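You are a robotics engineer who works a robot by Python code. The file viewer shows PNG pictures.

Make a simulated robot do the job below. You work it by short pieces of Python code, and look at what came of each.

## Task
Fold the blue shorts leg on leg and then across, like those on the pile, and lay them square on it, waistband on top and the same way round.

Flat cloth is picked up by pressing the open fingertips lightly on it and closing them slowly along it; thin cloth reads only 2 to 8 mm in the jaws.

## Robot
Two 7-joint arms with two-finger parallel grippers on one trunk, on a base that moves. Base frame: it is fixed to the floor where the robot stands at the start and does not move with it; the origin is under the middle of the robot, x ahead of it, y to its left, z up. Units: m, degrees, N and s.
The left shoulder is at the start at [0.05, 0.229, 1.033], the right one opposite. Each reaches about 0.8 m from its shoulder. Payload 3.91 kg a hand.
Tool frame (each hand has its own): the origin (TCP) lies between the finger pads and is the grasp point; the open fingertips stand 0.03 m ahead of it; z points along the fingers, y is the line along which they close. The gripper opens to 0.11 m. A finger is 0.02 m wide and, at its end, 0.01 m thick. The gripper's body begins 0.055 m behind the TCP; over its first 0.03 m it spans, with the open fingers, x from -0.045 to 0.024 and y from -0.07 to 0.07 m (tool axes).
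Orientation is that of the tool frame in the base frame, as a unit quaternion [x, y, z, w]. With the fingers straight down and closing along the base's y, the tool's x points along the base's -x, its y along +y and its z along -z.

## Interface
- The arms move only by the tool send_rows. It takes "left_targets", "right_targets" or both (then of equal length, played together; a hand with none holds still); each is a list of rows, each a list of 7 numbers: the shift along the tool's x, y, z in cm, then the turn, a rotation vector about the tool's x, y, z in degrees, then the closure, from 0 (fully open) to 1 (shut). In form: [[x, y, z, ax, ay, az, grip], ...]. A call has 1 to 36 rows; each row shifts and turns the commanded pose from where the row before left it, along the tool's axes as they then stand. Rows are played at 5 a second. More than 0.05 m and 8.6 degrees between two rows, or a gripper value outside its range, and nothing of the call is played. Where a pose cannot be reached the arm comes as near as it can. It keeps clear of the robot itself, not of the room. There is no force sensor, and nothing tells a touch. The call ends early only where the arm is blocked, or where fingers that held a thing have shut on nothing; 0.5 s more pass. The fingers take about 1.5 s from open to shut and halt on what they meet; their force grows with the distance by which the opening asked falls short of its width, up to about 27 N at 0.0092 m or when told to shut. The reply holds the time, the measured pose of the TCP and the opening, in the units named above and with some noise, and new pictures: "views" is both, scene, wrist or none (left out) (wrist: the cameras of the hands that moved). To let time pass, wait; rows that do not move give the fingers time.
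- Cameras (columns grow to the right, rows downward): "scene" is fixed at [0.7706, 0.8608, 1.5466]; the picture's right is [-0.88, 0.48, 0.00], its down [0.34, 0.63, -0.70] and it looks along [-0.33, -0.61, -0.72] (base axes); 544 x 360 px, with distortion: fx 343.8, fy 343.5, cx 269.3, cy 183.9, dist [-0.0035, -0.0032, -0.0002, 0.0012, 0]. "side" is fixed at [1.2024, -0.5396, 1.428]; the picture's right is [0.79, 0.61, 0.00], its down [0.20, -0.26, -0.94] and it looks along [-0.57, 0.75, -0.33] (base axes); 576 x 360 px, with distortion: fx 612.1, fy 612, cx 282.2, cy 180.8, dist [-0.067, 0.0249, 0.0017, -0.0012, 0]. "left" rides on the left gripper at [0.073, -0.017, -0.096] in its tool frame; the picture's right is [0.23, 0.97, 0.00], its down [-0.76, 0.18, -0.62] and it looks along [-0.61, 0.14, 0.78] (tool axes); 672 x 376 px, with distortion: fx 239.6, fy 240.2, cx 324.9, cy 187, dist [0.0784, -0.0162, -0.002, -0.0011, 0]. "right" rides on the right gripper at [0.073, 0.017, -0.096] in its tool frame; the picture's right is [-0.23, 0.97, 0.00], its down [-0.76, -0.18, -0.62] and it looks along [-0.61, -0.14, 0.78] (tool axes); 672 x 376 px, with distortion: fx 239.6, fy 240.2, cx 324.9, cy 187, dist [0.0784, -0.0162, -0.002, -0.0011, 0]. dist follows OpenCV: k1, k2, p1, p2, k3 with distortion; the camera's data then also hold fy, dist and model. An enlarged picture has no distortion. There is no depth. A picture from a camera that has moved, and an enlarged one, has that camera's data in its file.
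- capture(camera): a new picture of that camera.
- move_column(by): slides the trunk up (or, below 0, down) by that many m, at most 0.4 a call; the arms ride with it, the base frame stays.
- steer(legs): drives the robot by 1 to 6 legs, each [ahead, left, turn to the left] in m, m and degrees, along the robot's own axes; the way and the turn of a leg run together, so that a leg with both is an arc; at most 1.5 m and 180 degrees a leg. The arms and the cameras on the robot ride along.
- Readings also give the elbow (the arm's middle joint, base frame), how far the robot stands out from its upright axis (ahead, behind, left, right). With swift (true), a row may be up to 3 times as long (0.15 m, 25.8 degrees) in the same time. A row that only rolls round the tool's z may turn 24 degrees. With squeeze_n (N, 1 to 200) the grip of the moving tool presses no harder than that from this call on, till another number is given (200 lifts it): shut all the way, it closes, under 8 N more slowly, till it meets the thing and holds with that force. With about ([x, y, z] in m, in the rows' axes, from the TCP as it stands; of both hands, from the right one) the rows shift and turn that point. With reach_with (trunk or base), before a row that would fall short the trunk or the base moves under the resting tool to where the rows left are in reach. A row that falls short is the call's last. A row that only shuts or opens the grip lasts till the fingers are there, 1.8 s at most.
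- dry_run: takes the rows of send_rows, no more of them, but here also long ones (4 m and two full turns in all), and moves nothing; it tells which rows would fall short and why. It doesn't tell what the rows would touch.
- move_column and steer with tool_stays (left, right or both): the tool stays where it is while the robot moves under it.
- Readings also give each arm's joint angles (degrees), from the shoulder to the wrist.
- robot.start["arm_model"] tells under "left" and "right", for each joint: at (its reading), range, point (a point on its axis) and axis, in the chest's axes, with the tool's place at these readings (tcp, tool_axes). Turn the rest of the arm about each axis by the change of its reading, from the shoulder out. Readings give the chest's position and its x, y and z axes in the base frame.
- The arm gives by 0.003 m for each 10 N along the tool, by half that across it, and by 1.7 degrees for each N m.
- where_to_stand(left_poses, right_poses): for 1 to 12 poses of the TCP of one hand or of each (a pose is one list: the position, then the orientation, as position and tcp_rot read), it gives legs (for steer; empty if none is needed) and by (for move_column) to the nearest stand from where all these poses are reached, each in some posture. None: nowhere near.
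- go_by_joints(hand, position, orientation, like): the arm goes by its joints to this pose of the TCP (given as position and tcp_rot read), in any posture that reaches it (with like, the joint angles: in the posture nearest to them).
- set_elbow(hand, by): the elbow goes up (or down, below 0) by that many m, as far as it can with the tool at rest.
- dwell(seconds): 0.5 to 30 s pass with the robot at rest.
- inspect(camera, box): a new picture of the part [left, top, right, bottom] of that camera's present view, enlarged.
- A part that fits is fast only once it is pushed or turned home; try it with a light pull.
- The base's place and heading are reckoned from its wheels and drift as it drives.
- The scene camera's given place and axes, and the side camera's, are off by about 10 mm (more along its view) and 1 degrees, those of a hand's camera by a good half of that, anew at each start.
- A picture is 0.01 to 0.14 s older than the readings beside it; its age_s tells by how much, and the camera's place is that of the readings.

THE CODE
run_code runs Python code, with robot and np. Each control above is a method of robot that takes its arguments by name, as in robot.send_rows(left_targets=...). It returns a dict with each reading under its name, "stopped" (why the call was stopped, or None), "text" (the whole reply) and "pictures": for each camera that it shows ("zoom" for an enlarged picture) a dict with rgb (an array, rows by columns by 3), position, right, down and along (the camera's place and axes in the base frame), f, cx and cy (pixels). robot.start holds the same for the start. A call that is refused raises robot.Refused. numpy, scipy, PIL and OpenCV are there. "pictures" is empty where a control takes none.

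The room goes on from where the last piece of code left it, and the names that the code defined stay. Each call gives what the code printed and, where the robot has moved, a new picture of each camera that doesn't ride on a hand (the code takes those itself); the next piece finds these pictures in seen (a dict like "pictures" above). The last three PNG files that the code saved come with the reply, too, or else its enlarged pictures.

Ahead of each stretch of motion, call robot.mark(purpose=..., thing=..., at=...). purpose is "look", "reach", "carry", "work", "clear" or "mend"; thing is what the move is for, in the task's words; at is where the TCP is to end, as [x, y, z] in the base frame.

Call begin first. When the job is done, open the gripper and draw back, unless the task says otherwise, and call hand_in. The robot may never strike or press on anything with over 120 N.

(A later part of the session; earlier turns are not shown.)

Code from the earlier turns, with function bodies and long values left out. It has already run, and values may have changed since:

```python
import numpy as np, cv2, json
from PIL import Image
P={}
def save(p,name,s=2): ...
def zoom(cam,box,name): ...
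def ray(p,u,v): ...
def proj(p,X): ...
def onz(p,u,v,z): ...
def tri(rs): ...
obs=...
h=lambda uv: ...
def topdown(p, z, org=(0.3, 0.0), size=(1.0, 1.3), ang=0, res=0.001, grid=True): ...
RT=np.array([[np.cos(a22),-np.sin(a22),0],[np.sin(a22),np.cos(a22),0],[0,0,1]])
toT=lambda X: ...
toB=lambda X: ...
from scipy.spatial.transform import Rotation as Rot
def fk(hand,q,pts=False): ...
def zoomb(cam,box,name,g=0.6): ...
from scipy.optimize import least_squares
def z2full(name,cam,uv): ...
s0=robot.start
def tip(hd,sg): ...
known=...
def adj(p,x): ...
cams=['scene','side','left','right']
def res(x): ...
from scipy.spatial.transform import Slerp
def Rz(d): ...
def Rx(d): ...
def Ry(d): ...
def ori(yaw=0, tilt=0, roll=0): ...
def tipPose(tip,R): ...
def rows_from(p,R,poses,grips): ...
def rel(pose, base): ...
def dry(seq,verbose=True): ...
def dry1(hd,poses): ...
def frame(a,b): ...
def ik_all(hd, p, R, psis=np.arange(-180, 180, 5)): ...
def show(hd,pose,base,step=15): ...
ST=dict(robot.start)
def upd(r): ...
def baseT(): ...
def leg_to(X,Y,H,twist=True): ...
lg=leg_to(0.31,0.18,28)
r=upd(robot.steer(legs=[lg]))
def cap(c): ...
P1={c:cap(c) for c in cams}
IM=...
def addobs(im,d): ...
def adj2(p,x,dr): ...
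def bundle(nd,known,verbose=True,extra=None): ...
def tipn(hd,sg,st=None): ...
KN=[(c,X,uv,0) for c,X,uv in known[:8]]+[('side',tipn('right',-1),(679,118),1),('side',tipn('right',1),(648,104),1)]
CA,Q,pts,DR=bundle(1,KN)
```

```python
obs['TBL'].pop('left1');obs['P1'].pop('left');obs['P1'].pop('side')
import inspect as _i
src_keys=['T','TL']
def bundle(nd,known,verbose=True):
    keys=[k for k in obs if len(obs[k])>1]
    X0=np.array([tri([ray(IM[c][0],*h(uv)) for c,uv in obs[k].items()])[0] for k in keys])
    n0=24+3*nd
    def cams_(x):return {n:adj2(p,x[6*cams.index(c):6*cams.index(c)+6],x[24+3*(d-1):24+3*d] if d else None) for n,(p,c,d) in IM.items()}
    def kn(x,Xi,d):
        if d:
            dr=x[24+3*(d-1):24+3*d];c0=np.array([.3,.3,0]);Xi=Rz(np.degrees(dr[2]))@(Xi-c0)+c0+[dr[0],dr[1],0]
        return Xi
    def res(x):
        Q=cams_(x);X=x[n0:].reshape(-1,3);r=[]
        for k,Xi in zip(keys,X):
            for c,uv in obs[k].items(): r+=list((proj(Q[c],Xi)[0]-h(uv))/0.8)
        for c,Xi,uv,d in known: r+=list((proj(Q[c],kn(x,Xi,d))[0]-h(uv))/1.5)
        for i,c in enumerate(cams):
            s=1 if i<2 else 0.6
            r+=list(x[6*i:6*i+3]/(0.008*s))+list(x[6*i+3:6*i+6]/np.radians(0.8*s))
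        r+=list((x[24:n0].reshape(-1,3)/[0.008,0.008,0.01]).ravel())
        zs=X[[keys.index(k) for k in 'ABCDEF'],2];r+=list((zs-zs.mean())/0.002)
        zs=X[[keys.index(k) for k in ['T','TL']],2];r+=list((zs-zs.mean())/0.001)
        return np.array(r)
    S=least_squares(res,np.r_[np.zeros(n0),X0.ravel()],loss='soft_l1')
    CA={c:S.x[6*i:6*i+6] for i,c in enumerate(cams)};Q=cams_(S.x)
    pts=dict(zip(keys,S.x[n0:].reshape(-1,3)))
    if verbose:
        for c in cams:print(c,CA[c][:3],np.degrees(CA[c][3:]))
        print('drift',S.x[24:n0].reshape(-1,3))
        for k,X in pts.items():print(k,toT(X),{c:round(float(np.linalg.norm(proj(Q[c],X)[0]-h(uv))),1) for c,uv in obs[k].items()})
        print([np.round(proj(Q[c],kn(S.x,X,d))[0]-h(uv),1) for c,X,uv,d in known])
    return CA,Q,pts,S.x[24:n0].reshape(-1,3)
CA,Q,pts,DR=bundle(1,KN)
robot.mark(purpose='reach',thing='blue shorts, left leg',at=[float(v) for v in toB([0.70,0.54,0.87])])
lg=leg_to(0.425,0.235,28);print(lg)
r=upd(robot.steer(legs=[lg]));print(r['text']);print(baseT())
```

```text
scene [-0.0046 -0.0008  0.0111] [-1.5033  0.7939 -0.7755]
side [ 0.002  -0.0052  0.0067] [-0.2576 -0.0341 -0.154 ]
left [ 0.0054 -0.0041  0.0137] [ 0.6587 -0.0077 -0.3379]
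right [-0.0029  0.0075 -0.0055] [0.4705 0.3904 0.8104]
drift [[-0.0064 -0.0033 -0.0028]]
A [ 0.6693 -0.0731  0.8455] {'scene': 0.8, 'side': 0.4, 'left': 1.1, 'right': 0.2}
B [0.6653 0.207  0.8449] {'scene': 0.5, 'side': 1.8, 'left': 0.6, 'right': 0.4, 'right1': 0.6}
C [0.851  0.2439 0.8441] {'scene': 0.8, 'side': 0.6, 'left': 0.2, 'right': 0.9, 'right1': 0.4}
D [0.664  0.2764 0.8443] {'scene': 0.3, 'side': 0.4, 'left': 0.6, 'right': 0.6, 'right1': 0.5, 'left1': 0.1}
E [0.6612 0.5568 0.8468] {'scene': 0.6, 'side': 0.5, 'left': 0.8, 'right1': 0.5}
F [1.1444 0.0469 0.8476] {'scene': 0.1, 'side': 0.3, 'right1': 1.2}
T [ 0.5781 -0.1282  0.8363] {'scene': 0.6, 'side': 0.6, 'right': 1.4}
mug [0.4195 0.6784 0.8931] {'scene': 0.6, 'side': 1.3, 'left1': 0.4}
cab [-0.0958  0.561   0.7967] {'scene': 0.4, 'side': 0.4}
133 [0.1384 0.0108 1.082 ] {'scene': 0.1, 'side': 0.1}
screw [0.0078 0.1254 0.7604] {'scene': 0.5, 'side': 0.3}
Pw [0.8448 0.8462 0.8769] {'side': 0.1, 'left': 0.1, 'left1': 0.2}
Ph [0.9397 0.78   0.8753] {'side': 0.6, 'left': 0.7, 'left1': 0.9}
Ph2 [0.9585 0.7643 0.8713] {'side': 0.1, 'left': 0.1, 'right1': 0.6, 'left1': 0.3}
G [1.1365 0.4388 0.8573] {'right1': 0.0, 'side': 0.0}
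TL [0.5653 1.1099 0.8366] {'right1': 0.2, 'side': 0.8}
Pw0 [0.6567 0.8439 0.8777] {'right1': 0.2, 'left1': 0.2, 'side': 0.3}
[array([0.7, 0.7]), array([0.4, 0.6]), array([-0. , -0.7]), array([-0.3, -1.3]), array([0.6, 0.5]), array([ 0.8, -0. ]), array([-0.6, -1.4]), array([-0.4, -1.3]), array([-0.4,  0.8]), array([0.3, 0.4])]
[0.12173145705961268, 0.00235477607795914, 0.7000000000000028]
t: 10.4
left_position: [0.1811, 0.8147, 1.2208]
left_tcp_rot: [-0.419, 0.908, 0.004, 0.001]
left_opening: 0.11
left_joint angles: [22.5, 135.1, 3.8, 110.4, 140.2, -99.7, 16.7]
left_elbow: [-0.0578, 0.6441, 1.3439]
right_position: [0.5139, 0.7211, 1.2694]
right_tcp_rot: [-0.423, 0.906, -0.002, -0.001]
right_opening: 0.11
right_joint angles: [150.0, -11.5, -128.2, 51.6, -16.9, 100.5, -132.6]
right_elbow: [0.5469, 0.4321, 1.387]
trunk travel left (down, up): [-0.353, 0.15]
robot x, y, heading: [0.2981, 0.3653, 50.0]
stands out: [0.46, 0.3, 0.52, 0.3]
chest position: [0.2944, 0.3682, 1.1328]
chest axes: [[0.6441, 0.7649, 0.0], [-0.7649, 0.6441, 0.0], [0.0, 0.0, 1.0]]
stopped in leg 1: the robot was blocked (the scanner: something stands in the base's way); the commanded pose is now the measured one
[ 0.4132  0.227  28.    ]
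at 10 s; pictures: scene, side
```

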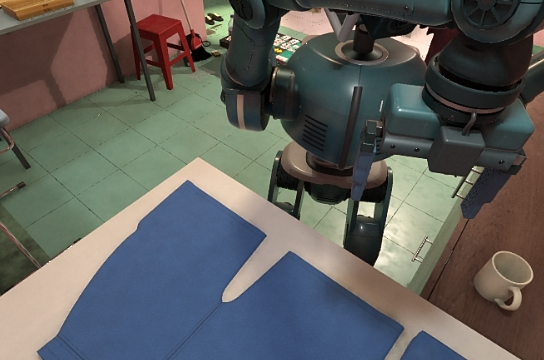

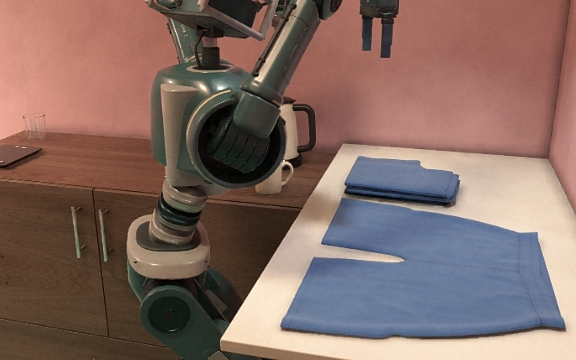

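```python
def meas(hd): return toT(ST[hd+'_position']),RT.T@Rot.from_quat(ST[hd+'_tcp_rot']).as_matrix()
def tipT(hd): p,R=meas(hd);return p+0.03*R[:,2]
cmd={};grip={'left':0.,'right':0.}
def sync(hds=('left','right')):
    for hd in hds:cmd[hd]=meas(hd)
sync()
def ease(n):
    t=np.arange(1,n+1)/n;return 0.35*t+0.65*(0.5-0.5*np.cos(np.pi*t))
def lerp(a,b,n,e=True):
    ts=ease(n) if e else np.arange(1,n+1)/n
    sl=Slerp([0,1],Rot.from_matrix([a[1],b[1]]))
    ta=a[0]+0.03*a[1][:,2];tb=b[0]+0.03*b[1][:,2]
    return [tipPose(ta+(tb-ta)*t,sl(min(t,1)).as_matrix()) for t in ts]
def G(op):return float(np.clip(1-op/0.11,0,1))
def play(L=None,R=None,gL=None,gR=None,dry=False,views='none',quiet=False,**kw):
    a={}
    for hd,ps,g in(('left',L,gL),('right',R,gR)):
        if ps is None:continue
        if g is None:g=grip[hd]
        if np.isscalar(g):g=[g]*len(ps)
        a[hd+'_targets']=rows_from(*cmd[hd],ps,g)
    if dry:return robot.dry_run(**a)['text']
    r=upd(robot.send_rows(views=views,**a,**kw))
    for hd,ps in(('left',L),('right',R)):
        if ps is None:continue
        cmd[hd]=ps[-1];grip[hd]=a[hd+'_targets'][-1][6]
    if r['stopped']:print('STOPPED',r['stopped']);sync()
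    if not quiet:report()
    return r
def report():
    print('t',ST['t'],'base',baseT(),'chest z',ST['chest position'][2])
    for hd in['left','right']:
        p,R=meas(hd);print(hd,'tip',tipT(hd),'err mm',np.round((p-cmd[hd][0])*1000,1),'ang',round(np.degrees(Rot.from_matrix(R.T@cmd[hd][1]).magnitude()),1),'open',ST[hd+'_opening'],'q',ST[hd+'_joint angles'],'elbow',toT(ST[hd+'_elbow']).round(3))
zt=0.837
hovR=tipPose([1.11,0.425,zt+0.085],ori(0,38))
pr=lerp(cmd['right'],hovR,15)
print(play(R=pr+[tipPose([1.115,0.425,zt-0.003],ori(0,38))],dry=True))
b=baseT();bb=(b[0],b[1],b[2],0.10)
show('left',tipPose([0.695,0.535,zt+0.14],ori(0,0)),bb)
show('left',tipPose([0.695,0.535,zt],ori(0,0)),bb)
show('left',tipPose([0.695,0.44,zt+0.18],ori(0,0)),bb)
show('left',tipPose([0.70,-0.057,zt],ori(0,0)),(0.39,-0.17,37,0.1))
```

```text
every row is in reach
left wrist d 0.361
   75 [  82   39  -68  115   91 -108   47] elbowT [0.49 0.73 1.1 ] 7
   75 [  82   39  -68  115  -89  108 -133] elbowT [0.49 0.73 1.1 ] 7
   90 [ 98  42 -87 115  99 -95  46] elbowT [0.47 0.74 1.17] 20
   90 [  98   42  -87  115  -81   95 -134] elbowT [0.47 0.74 1.17] 20
   105 [ 114   41 -106  115  107  -83   43] elbowT [0.46 0.72 1.23] 29
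   105 [ 114   41 -106  115  -73   83 -137] elbowT [0.46 0.72 1.23] 29
   105 [-66 139  74 115 107 -83  43] elbowT [0.46 0.72 1.23] 0
   105 [ -66  139   74  115  -73   83 -137] elbowT [0.46 0.72 1.23] 0
   120 [ 128   35 -123  115  115  -71   38] elbowT [0.46 0.7  1.29] 24
   120 [ 128   35 -123  115  -65   71 -142] elbowT [0.46 0.7  1.29] 24
   120 [-52 145  57 115 115 -71  38] elbowT [0.46 0.7  1.29] 2
   120 [ -52  145   57  115  -65   71 -142] elbowT [0.46 0.7  1.29] 2
   135 [ 140   27 -137  115  126  -60   31] elbowT [0.46 0.66 1.34] 10
   135 [ 140   27 -137  115  -54   60 -149] elbowT [0.46 0.66 1.34] 10
left wrist d 0.363
   60 [  50   35  -57  115   63 -108   38] elbowT [0.46 0.7  0.97] 7
   60 [  50   35  -57  115 -117  108 -142] elbowT [0.46 0.7  0.97] 7
   75 [ 65  40 -75 115  72 -96  43] elbowT [0.46 0.72 1.03] 19
   75 [  65   40  -75  115 -108   96 -137] elbowT [0.46 0.72 1.03] 19
   90 [ 81  42 -94 115  80 -84  46] elbowT [0.47 0.73 1.09] 29
   90 [  81   42  -94  115 -100   84 -134] elbowT [0.47 0.73 1.09] 29
   105 [  97   39 -113  115   87  -71   47] elbowT [0.49 0.73 1.16] 29
   105 [  97   39 -113  115  -93   71 -133] elbowT [0.49 0.73 1.16] 29
   120 [ 110   32 -129  115   95  -58   47] elbowT [0.51 0.71 1.21] 18
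   120 [ 110   32 -129  115  -85   58 -133] elbowT [0.51 0.71 1.21] 18
   135 [ 120   24 -142  115  105  -46   44] elbowT [0.53 0.67 1.26] 5
   135 [ 120   24 -142  115  -75   46 -136] elbowT [0.53 0.67 1.26] 5
left wrist d 0.361
   75 [  87   23  -67  115   97 -111   65] elbowT [0.56 0.68 1.13] 4
   75 [  87   23  -67  115  -83  111 -115] elbowT [0.56 0.68 1.13] 4
   90 [100  27 -81 115 104 -99  62] elbowT [0.54 0.69 1.19] 16
   90 [ 100   27  -81  115  -76   99 -118] elbowT [0.54 0.69 1.19] 16
   105 [114  27 -95 115 112 -86  58] elbowT [0.52 0.68 1.25] 29
   105 [ 114   27  -95  115  -68   86 -122] elbowT [0.52 0.68 1.25] 29
   120 [ 128   25 -110  115  121  -75   52] elbowT [0.5  0.66 1.31] 29
   120 [ 128   25 -110  115  -59   75 -128] elbowT [0.5  0.66 1.31] 29
   135 [ 140   19 -123  115  131  -64   44] elbowT [0.49 0.62 1.35] 24
   135 [ 140   19 -123  115  -49   64 -136] elbowT [0.49 0.62 1.35] 24
   150 [ 150   11 -134  115  145  -56   33] elbowT [0.47 0.57 1.39] 13
   150 [ 150   11 -134  115  -35   56 -147] elbowT [0.47 0.57 1.39] 13
   165 [ 158    2 -143  115  161  -50   19] elbowT [0.46 0.51 1.42] 3
   165 [ 158    2 -143  115  -19   50 -161] elbowT [0.46 0.51 1.42] 4
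left wrist d 0.427
   60 [  61   -3  -79   99   62 -105   58] elbowT [0.53 0.18 0.99] 10
   60 [  61   -3  -79   99 -118  105 -122] elbowT [0.53 0.18 0.99] 10
   75 [ 72  -1 -88  99  73 -95  62] elbowT [0.54 0.2  1.04] 20
   75 [  72   -1  -88   99 -107   95 -118] elbowT [0.54 0.2  1.04] 20
   90 [ 83  -2 -98  99  82 -83  65] elbowT [0.55 0.2  1.09] 21
   90 [  83   -2  -98   99  -98   83 -115] elbowT [0.55 0.2  1.09] 21
   105 [  94   -4 -107   99   91  -72   65] elbowT [0.56 0.19 1.15] 19
   105 [  94   -4 -107   99  -89   72 -115] elbowT [0.56 0.19 1.15] 19
   120 [ 105   -8 -116   99  102  -60   64] elbowT [0.57 0.17 1.2 ] 15
   120 [ 105   -8 -116   99  -78   60 -116] elbowT [0.57 0.17 1.2 ] 15
   135 [ 115  -14 -124   99  114  -49   60] elbowT [0.57 0.14 1.25] 9
   135 [ 115  -14 -124   99  -66   49 -120] elbowT [0.57 0.14 1.25] 9
   150 [ 124  -21 -131   99  129  -40   51] elbowT [0.56 0.09 1.28] 2
   150 [ 124  -21 -131   99  -51   40 -129] elbowT [0.56 0.09 1.28] 2
at 10 s; pictures: scene, side
```

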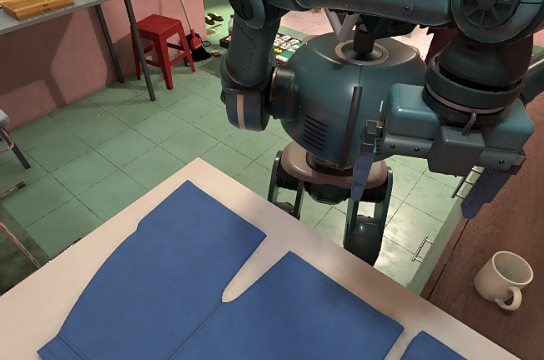

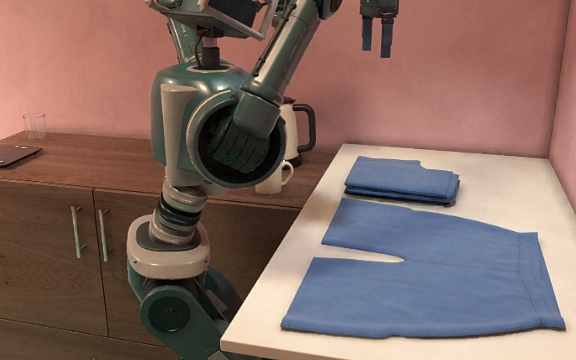

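```python
def mark(p,t,X):robot.mark(purpose=p,thing=t,at=[float(v) for v in toB(X)])
mark('reach','blue shorts, waistband corner of the left leg',[1.10,0.425,0.86])
r=play(R=pr,gR=list(np.linspace(0,G(0.055),len(pr))))
if not r['stopped']:
    mark('reach','blue shorts, hem corner of the left leg',[0.695,0.535,0.87])
    hp=tipPose([0.695,0.53,zt+0.12],ori(0,0))
    r=upd(robot.go_by_joints(hand='left',position=[float(v) for v in toB(hp[0])],orientation=[float(v) for v in Rot.from_matrix(RT@hp[1]).as_quat()],like=[108,41,-108,115,102,-80,45]))
    print(r['stopped']);sync(['left']);report()
P2={c:cap(c) for c in cams}
save(P2['left'],'left.png');save(P2['right'],'right.png');save(P2['side'],'side.png')
```

```text
t 13.8 base [ 0.4132  0.227  28.    ] chest z 1.1325
left tip [0.4731 0.6877 1.1909] err mm [-0.  -0.1  0.1] ang 0.0 open 0.11 q [22.5, 135.1, 3.8, 110.3, 140.2, -99.8, 16.7] elbow [0.188 0.619 1.344]
right tip [1.1102 0.4255 0.9221] err mm [0.2 0.3 0.1] ang 0.3 open 0.0548 q [102.4, 8.3, -126.0, 56.2, -99.8, 59.8, -95.9] elbow [0.845 0.17  1.187]
None
t 17.7 base [ 0.4132  0.227  28.    ] chest z 1.1323
left tip [0.6947 0.5299 0.9567] err mm [0. 0. 0.] ang 0.0 open 0.11 q [108.3, 39.9, -102.5, 116.2, 102.2, -83.4, 46.3] elbow [0.473 0.731 1.207]
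right tip [1.1107 0.426  0.9221] err mm [0.7 0.8 0.1] ang 0.3 open 0.0548 q [102.5, 8.0, -126.5, 55.9, -99.2, 59.5, -96.0] elbow [0.844 0.171 1.188]
at 18 s; pictures: scene, side, left.png, right.png, side.png
```

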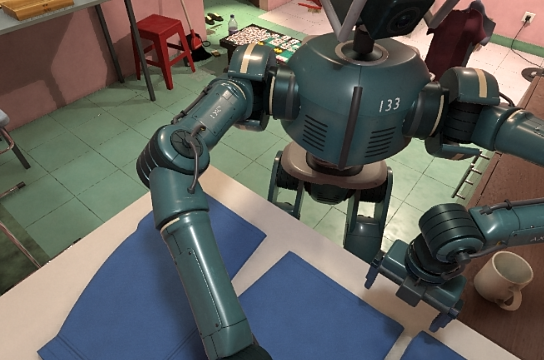

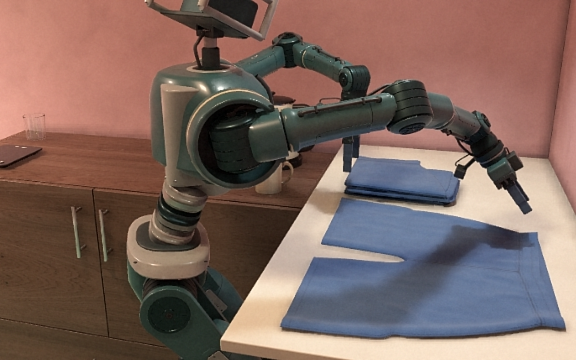

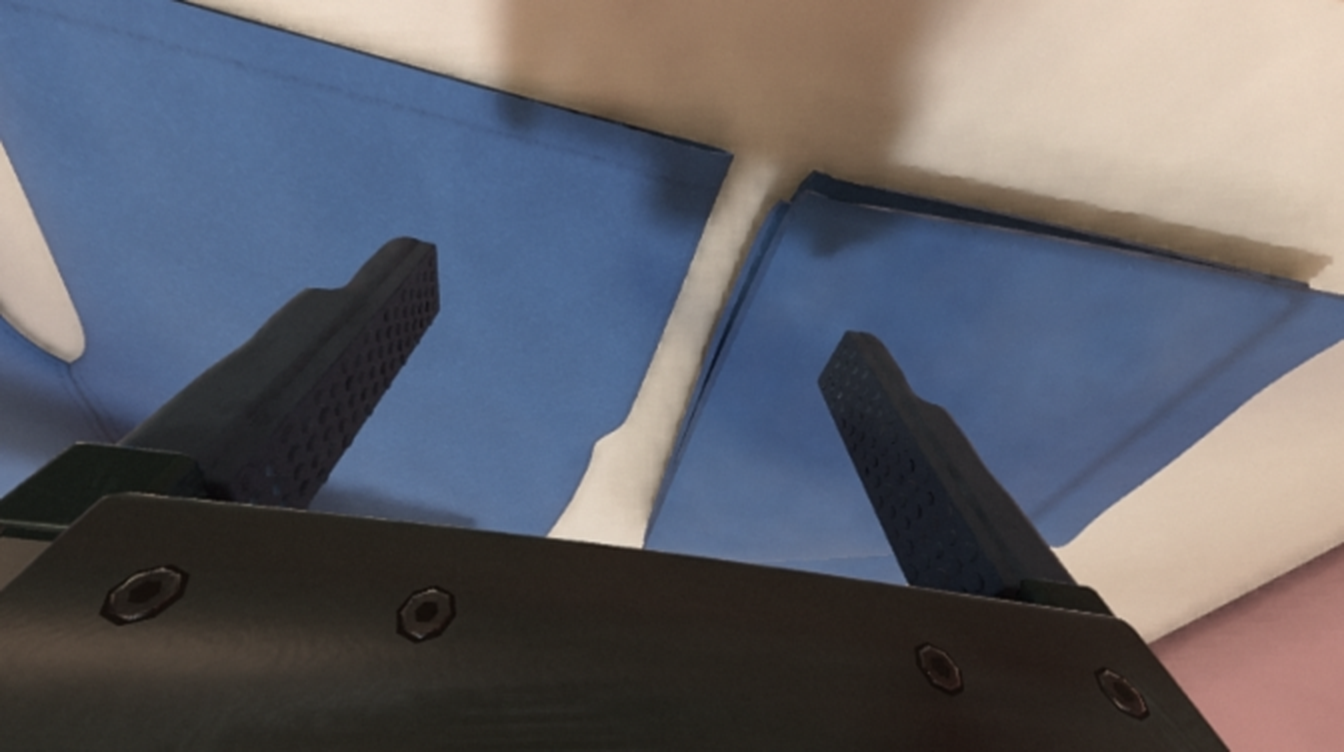

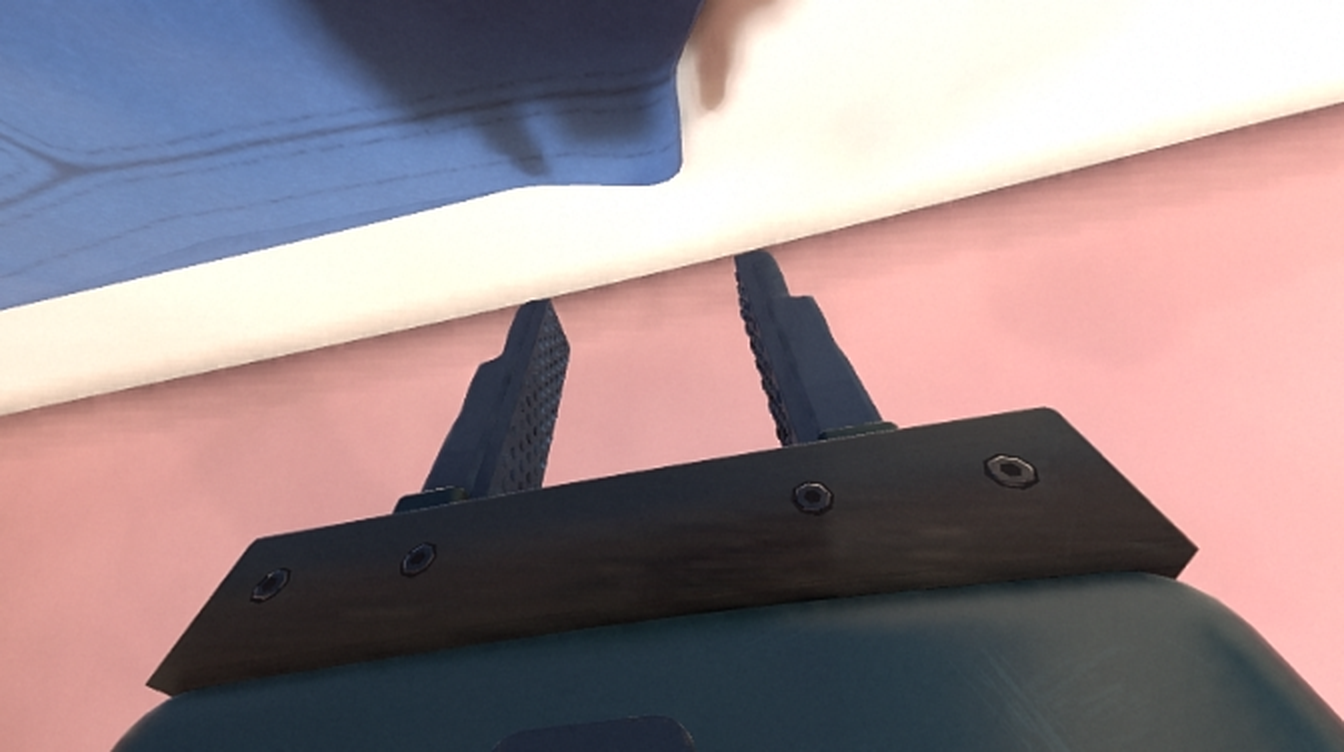

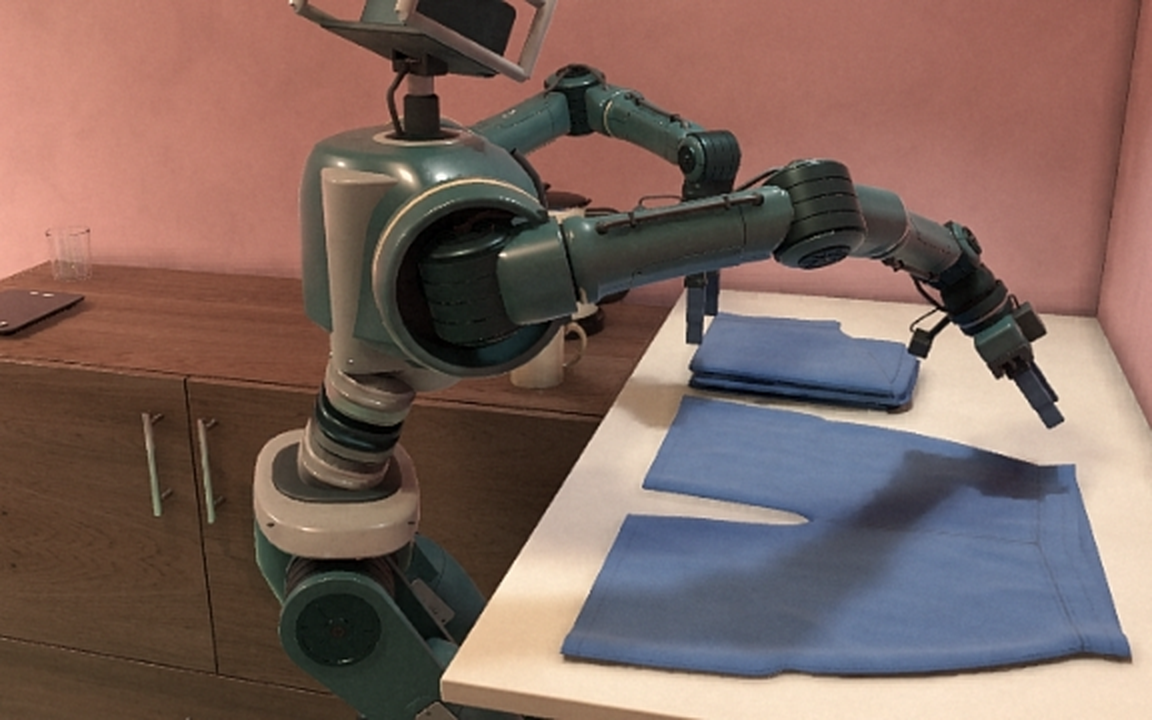

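```python
IM['left2']=(P2['left'],'left',2);IM['right2']=(P2['right'],'right',2)
addobs('left2',dict(E=(733,154),C=(69,362),Pw=(1057,547)))
addobs('right2',dict(W=(68,168)));addobs('side',dict(W=(1039,543)))
def corner(hd,x,sg,st):
    return np.array(st[hd+'_position'])+Rot.from_quat(st[hd+'_tcp_rot']).as_matrix()@[x,sg*st[hd+'_opening']/2,0.03]
ST2=dict(ST)
KN2=[('left2',corner('left',.01,-1,ST),(436,246),2),('left2',corner('left',-.01,-1,ST),(439,308),2),('left2',corner('left',.01,1,ST),(846,332),2),('left2',corner('left',-.01,1,ST),(818,381),2),
('right',corner('right',.01,-1,s0),(464,317),0),('right',corner('right',-.01,-1,s0),(491,364),0),('right',corner('right',.01,1,s0),(836,233),0),('right',corner('right',-.01,1,s0),(836,292),0),
('right2',corner('right',.01,-1,ST),(551,299),2),('right2',corner('right',-.01,-1,ST),(569,346),2),('right2',corner('right',.01,1,ST),(736,256),2),
('side',tipn('left',-1),(694,343),2),('side',tipn('right',-1),(1055,425),2)]
for c,X,uv,d in KN2:print(c,np.round((proj(IM[c][0],X)[0]+.5)*2-.5),uv)
CA,Q,pts,DR=bundle(2,KN+KN2)
def hc(p,c):return adj(p,CA[c])
Image.fromarray(topdown(hc(P2['left'],'left'),0.845,org=(0.6,0.4),size=(0.3,0.35),ang=22,res=0.0004)).save('a.png')
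Image.fromarray(topdown(hc(P2['right'],'right'),0.848,org=(0.95,0.2),size=(0.3,0.35),ang=22,res=0.0004)).save('b.png')
```

```text
left2 [464. 231.] (436, 246)
left2 [465. 296.] (439, 308)
left2 [839. 312.] (846, 332)
left2 [810. 364.] (818, 381)
right [466. 318.] (464, 317)
right [494. 369.] (491, 364)
right [840. 239.] (836, 233)
right [838. 303.] (836, 292)
right2 [550. 299.] (551, 299)
right2 [572. 353.] (569, 346)
right2 [734. 261.] (736, 256)
side [703. 341.] (694, 343)
side [1061.  424.] (1055, 425)
scene [-0.0028  0.0001  0.019 ] [-1.3029  0.8133 -1.002 ]
side [ 0.0029 -0.0034  0.018 ] [-0.1441 -0.2178 -0.0194]
left [ 0.0016 -0.005   0.0141] [ 0.7862  0.2624 -0.3628]
right [-0.0016  0.0031 -0.0022] [0.3813 0.5554 0.744 ]
drift [[-0.008  -0.0068 -0.0038]
 [-0.0119 -0.0108 -0.0016]]
A [ 0.6654 -0.0705  0.8467] {'scene': 0.8, 'side': 0.4, 'left': 0.9, 'right': 0.3}
B [0.6613 0.2068 0.8457] {'scene': 0.4, 'side': 1.7, 'left': 0.9, 'right': 0.1, 'right1': 1.6}
C [0.8457 0.244  0.8458] {'scene': 1.0, 'side': 0.2, 'left': 0.4, 'right': 1.5, 'right1': 1.2, 'left2': 2.2}
D [0.6597 0.2752 0.8457] {'scene': 0.3, 'side': 0.3, 'left': 0.6, 'right': 0.9, 'right1': 0.7, 'left1': 0.5}
E [0.6564 0.5544 0.8485] {'scene': 0.6, 'side': 0.5, 'left': 1.2, 'right1': 0.3, 'left2': 0.3}
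F [1.1365 0.0499 0.8474] {'scene': 0.1, 'side': 0.4, 'right1': 1.0}
T [ 0.5754 -0.1252  0.838 ] {'scene': 0.8, 'side': 0.4, 'right': 1.5}
mug [0.4166 0.6729 0.8957] {'scene': 0.8, 'side': 1.4, 'left1': 0.7}
cab [-0.0941  0.5558  0.8021] {'scene': 0.4, 'side': 0.4}
133 [0.1402 0.0108 1.0834] {'scene': 0.2, 'side': 0.1}
screw [0.0094 0.1243 0.7655] {'scene': 0.5, 'side': 0.3}
Pw [0.8366 0.8405 0.8782] {'side': 0.3, 'left': 1.3, 'left1': 0.6, 'left2': 2.1}
Ph [0.9317 0.7752 0.8776] {'side': 1.0, 'left': 1.0, 'left1': 1.4}
Ph2 [0.9499 0.7597 0.8734] {'side': 0.4, 'left': 0.3, 'right1': 0.6, 'left1': 0.7}
G [1.1277 0.4383 0.8572] {'right1': 0.1, 'side': 0.1}
TL [0.5606 1.1011 0.8385] {'right1': 0.3, 'side': 1.2}
Pw0 [0.6512 0.837  0.8799] {'right1': 0.2, 'left1': 0.2, 'side': 0.3}
W [1.0722 0.246  0.8469] {'right2': 0.2, 'side': 1.7}
[array([-0.1,  1. ]), array([0.3, 0.7]), array([ 0.5, -0.5]), array([ 0.6, -1.2]), array([0.2, 0.3]), array([ 0.3, -0.3]), array([-0.4, -1. ]), array([-0. , -0.6]), array([-0.1,  0.1]), array([ 0.6, -0.1]), array([-1.2, -3. ]), array([-1.1,  1.6]), array([ 2.4, -0.1]), array([-0. ,  2.9]), array([ 1.9, -1.4]), array([2.5, 0.5]), array([-0.5, -0.6]), array([-0.9,  1.4]), array([-0.1, -2.2]), array([1.9, 0.9]), array([-2. , -0.9]), array([ 0.1, -0.8]), array([1. , 0.6])]
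at 18 s; pictures: a.png, b.png
```

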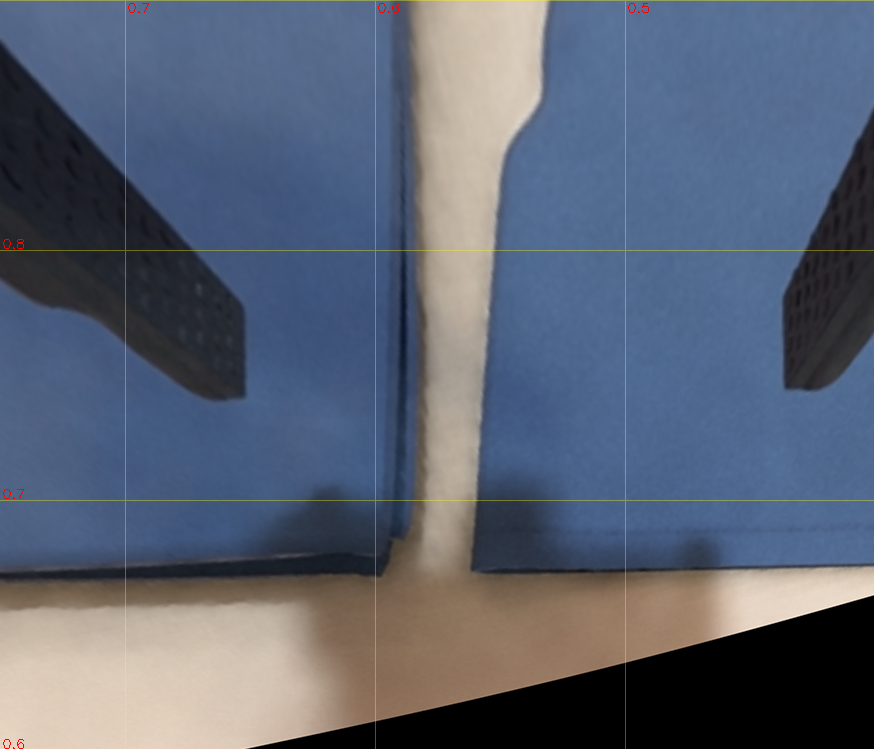

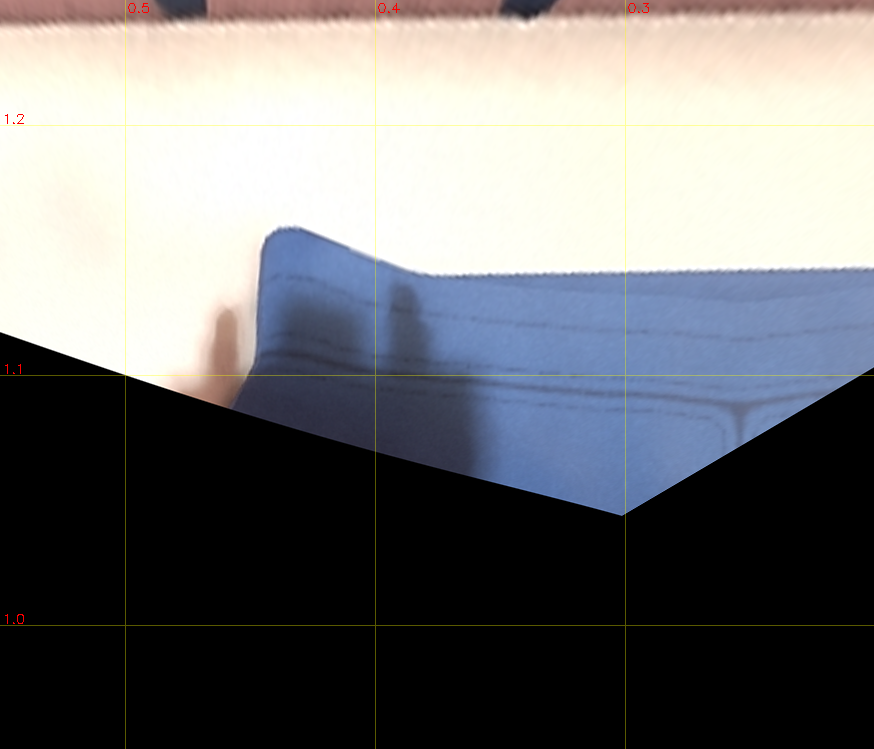

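```python
mark('reach','blue shorts, outer seam of the left leg',[0.70,0.534,0.87])
L1=tipPose([0.70,0.533,0.90],ori(0,0));L2=tipPose([0.70,0.533,0.852],ori(0,0))
R1=tipPose([1.122,0.424,0.89],ori(0,38));R2=tipPose([1.127,0.424,0.858],ori(0,38))
L=lerp(cmd['left'],L1,6,False)+lerp(L1,L2,4,False);R=lerp(cmd['right'],R1,6,False)+lerp(R1,R2,4,False)
gL=list(np.linspace(0,G(0.05),6)[1:])+[G(0.05)]*5
r=play(L,R,gL,G(0.05))
def views(cs=('left','right'),s=2):
    out={}
    for c in cs:
        out[c]=cap(c);save(out[c],c+'.png',s)
    return out
V=views();zoomb('side',[330,165,426,225],'zl')
```

```text
t 20.2 base [ 0.4132  0.227  28.    ] chest z 1.1308
left tip [0.6998 0.5329 0.8519] err mm [-0.2 -0.1 -0.1] ang 0.2 open 0.05 q [97.8, 37.9, -110.4, 114.3, 89.1, -73.3, 47.5] elbow [0.491 0.731 1.158]
right tip [1.1272 0.425  0.8583] err mm [0.2 0.8 0.3] ang 0.4 open 0.0498 q [92.4, 6.3, -123.2, 46.4, -105.0, 56.0, -98.1] elbow [0.845 0.182 1.133]
at 20 s; pictures: scene, side, left.png, right.png, zl.png
```

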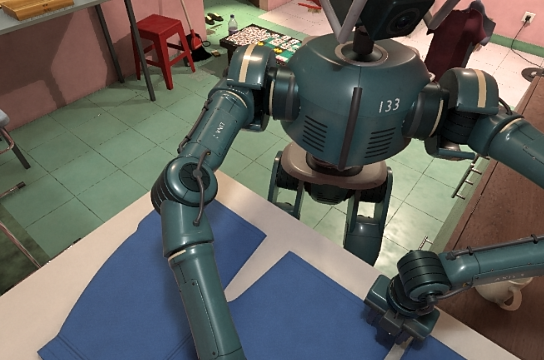

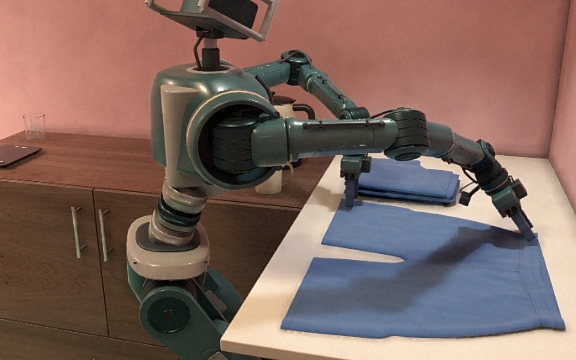

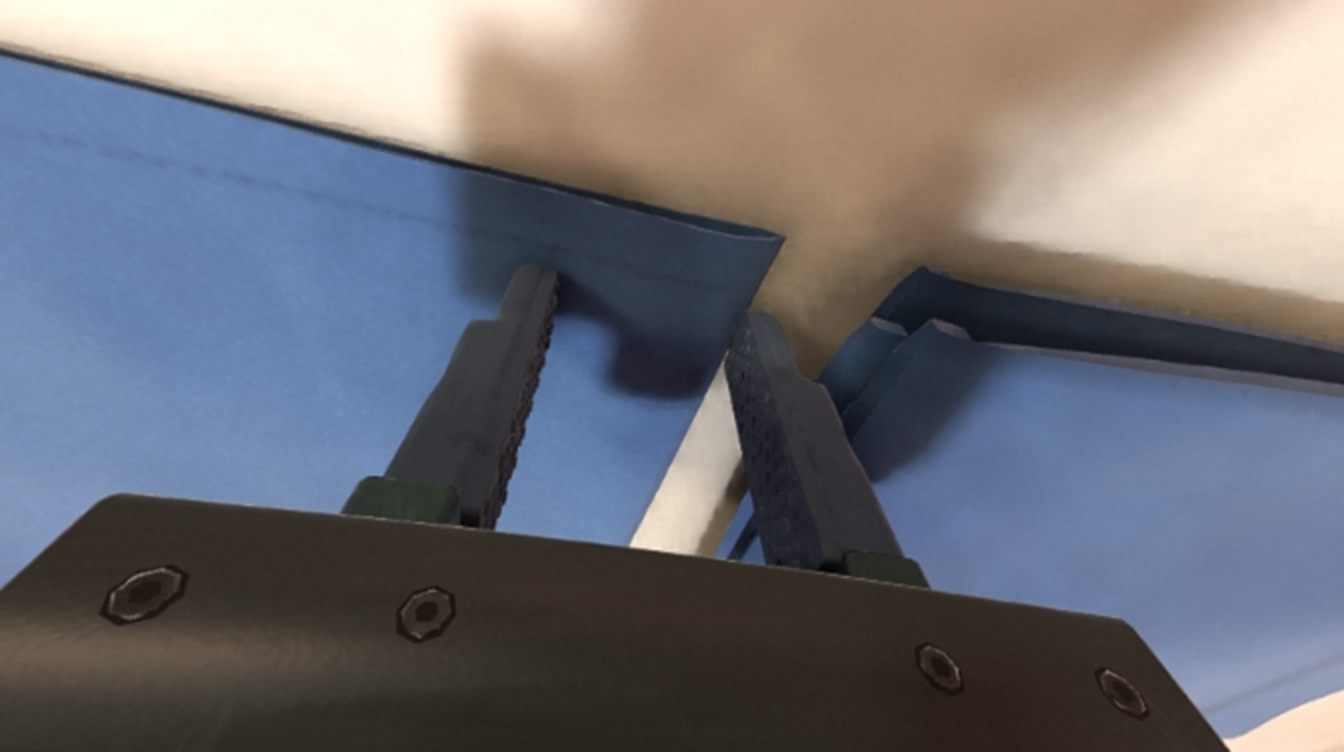

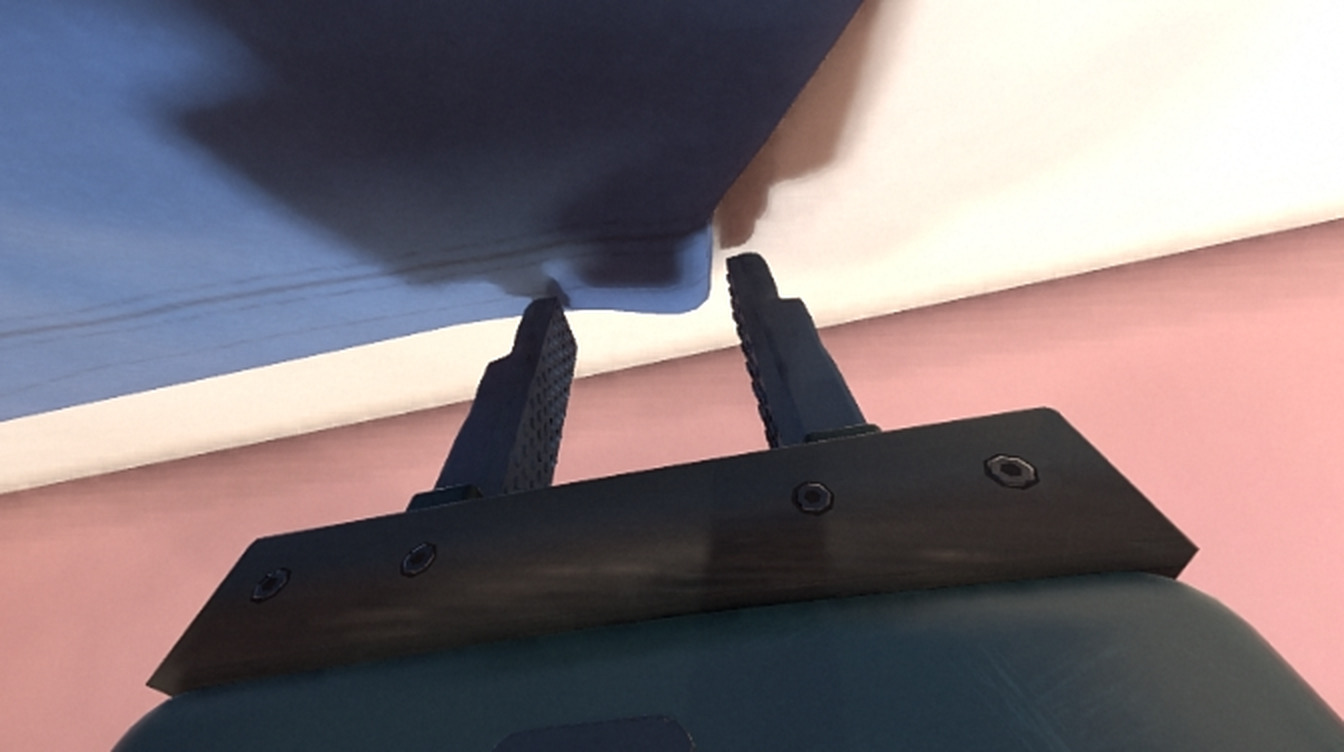

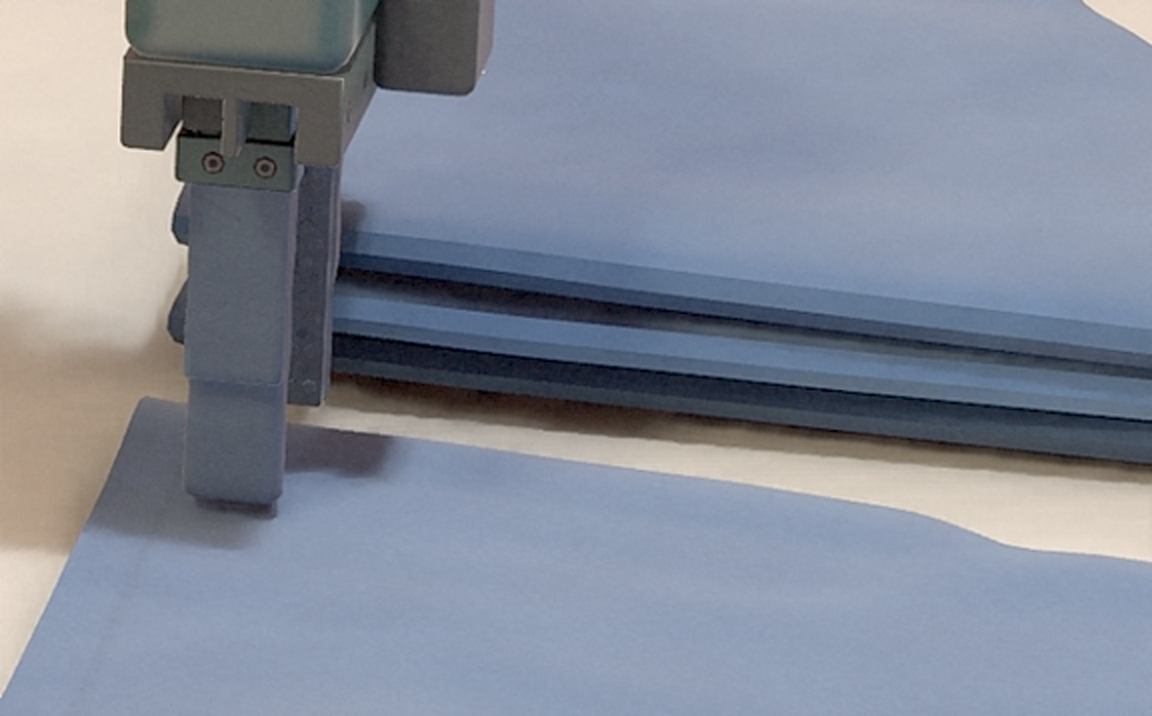

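```python
L2=tipPose([0.70,0.5335,0.840],ori(0,0));R2=tipPose([1.123,0.423,0.846],ori(0,38))
r=play(lerp(cmd['left'],L2,3),lerp(cmd['right'],R2,3))
V=views();zoomb('side',[480,195,576,255],'zr')
```

```text
t 21.1 base [ 0.4132  0.227  28.    ] chest z 1.1311
left tip [0.7003 0.5331 0.8452] err mm [ 0.1 -0.2  5.2] ang 0.4 open 0.0498 q [96.7, 38.0, -110.6, 113.9, 88.3, -72.4, 47.2] elbow [0.491 0.731 1.154]
right tip [1.1235 0.4237 0.8486] err mm [0.4 0.5 2.5] ang 0.5 open 0.0498 q [91.7, 6.4, -123.9, 47.2, -106.2, 55.4, -96.3] elbow [0.845 0.182 1.129]
at 21 s; pictures: scene, side, left.png, right.png, zr.png
```

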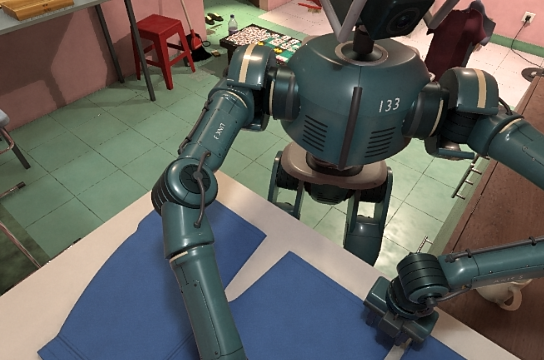

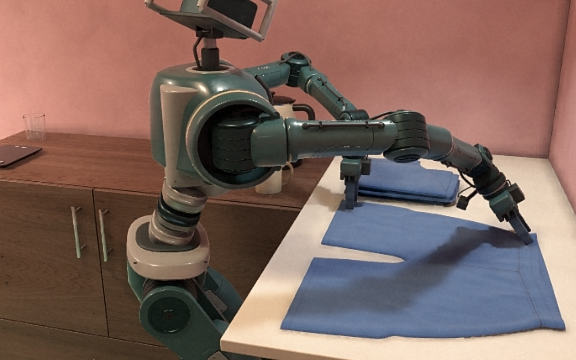

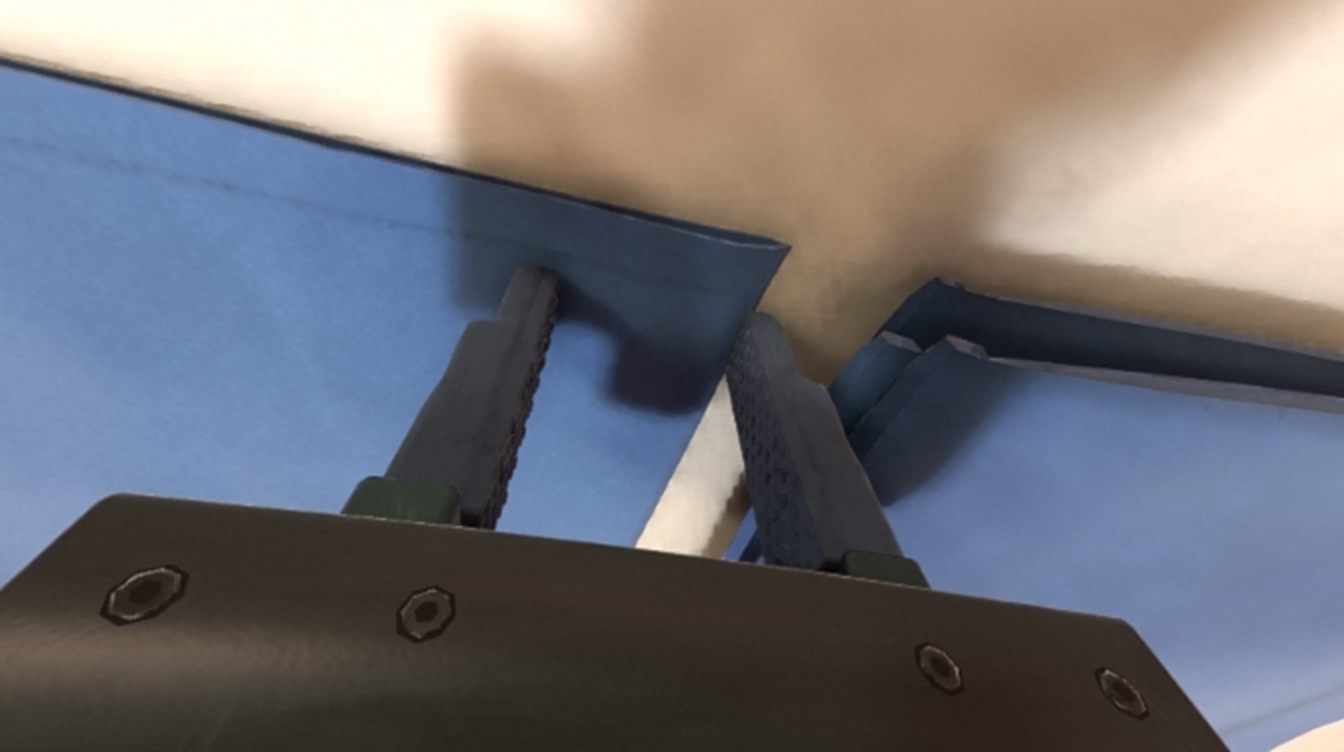

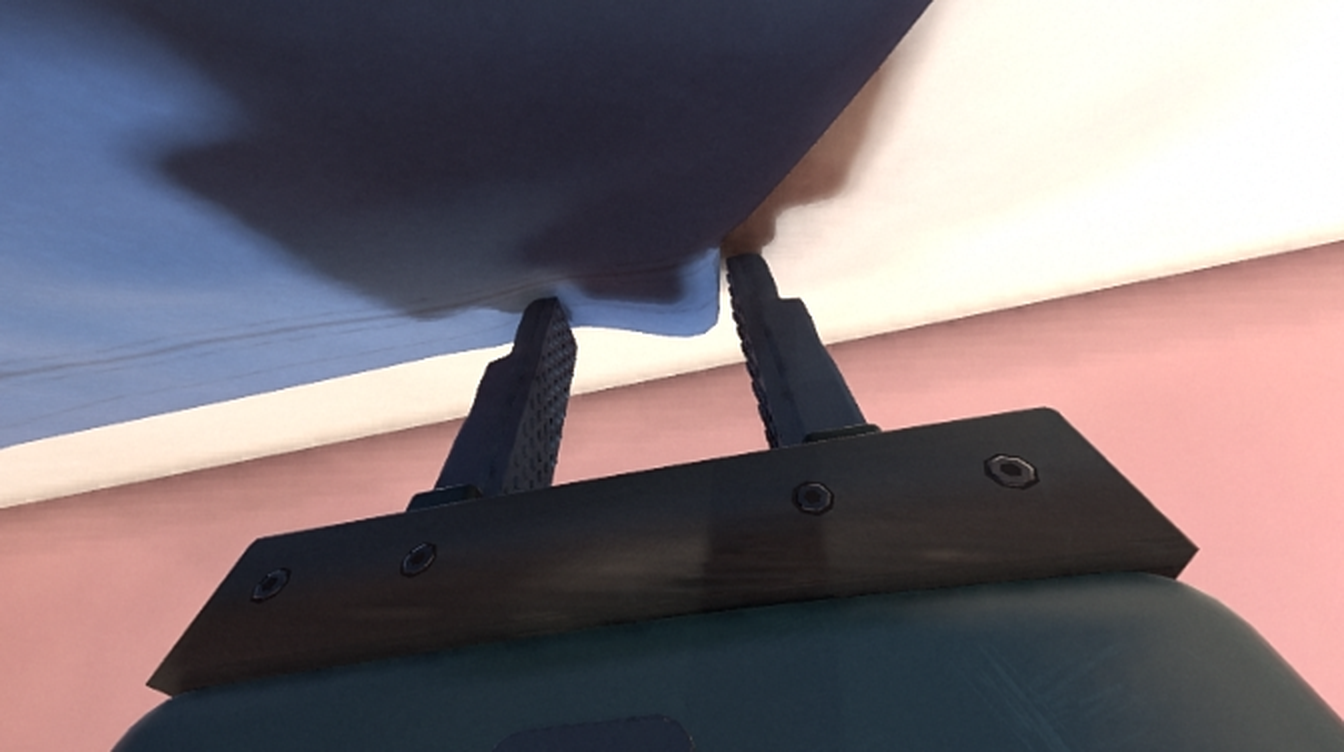

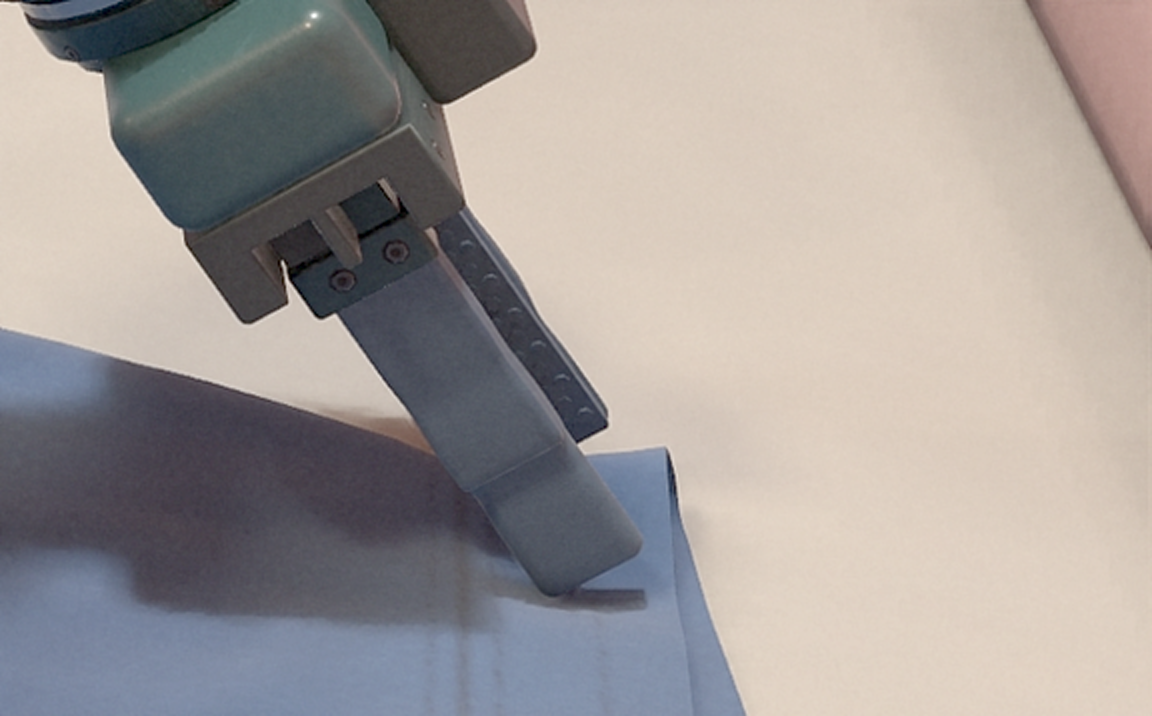

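```python
mark('work','blue shorts, pinch the left leg at its outer seam',[0.70,0.533,0.873])
L2=tipPose([0.70,0.5335,0.843],ori(0,0));R2=tipPose([1.123,0.423,0.8465],ori(0,38))
n=10
g=[G(o) for o in np.linspace(0.05,0.012,n)[1:]]+[1.0]
r=play([L2]*n,[R2]*n,g,g)
V=views();zoomb('side',[480,195,576,255],'zr')
```

```text
t 29.6 base [ 0.4132  0.227  28.    ] chest z 1.1308
left tip [0.7002 0.5325 0.8457] err mm [ 0.1 -1.1  2.7] ang 0.3 open 0.006 q [96.8, 37.6, -110.5, 113.9, 88.2, -73.0, 47.7] elbow [0.493 0.731 1.154]
right tip [1.1236 0.4237 0.8488] err mm [0.5 0.7 2.2] ang 0.3 open 0.009 q [91.6, 6.1, -123.9, 46.8, -106.1, 55.9, -96.4] elbow [0.844 0.183 1.128]
at 30 s; pictures: scene, side, left.png, right.png, zr.png
```

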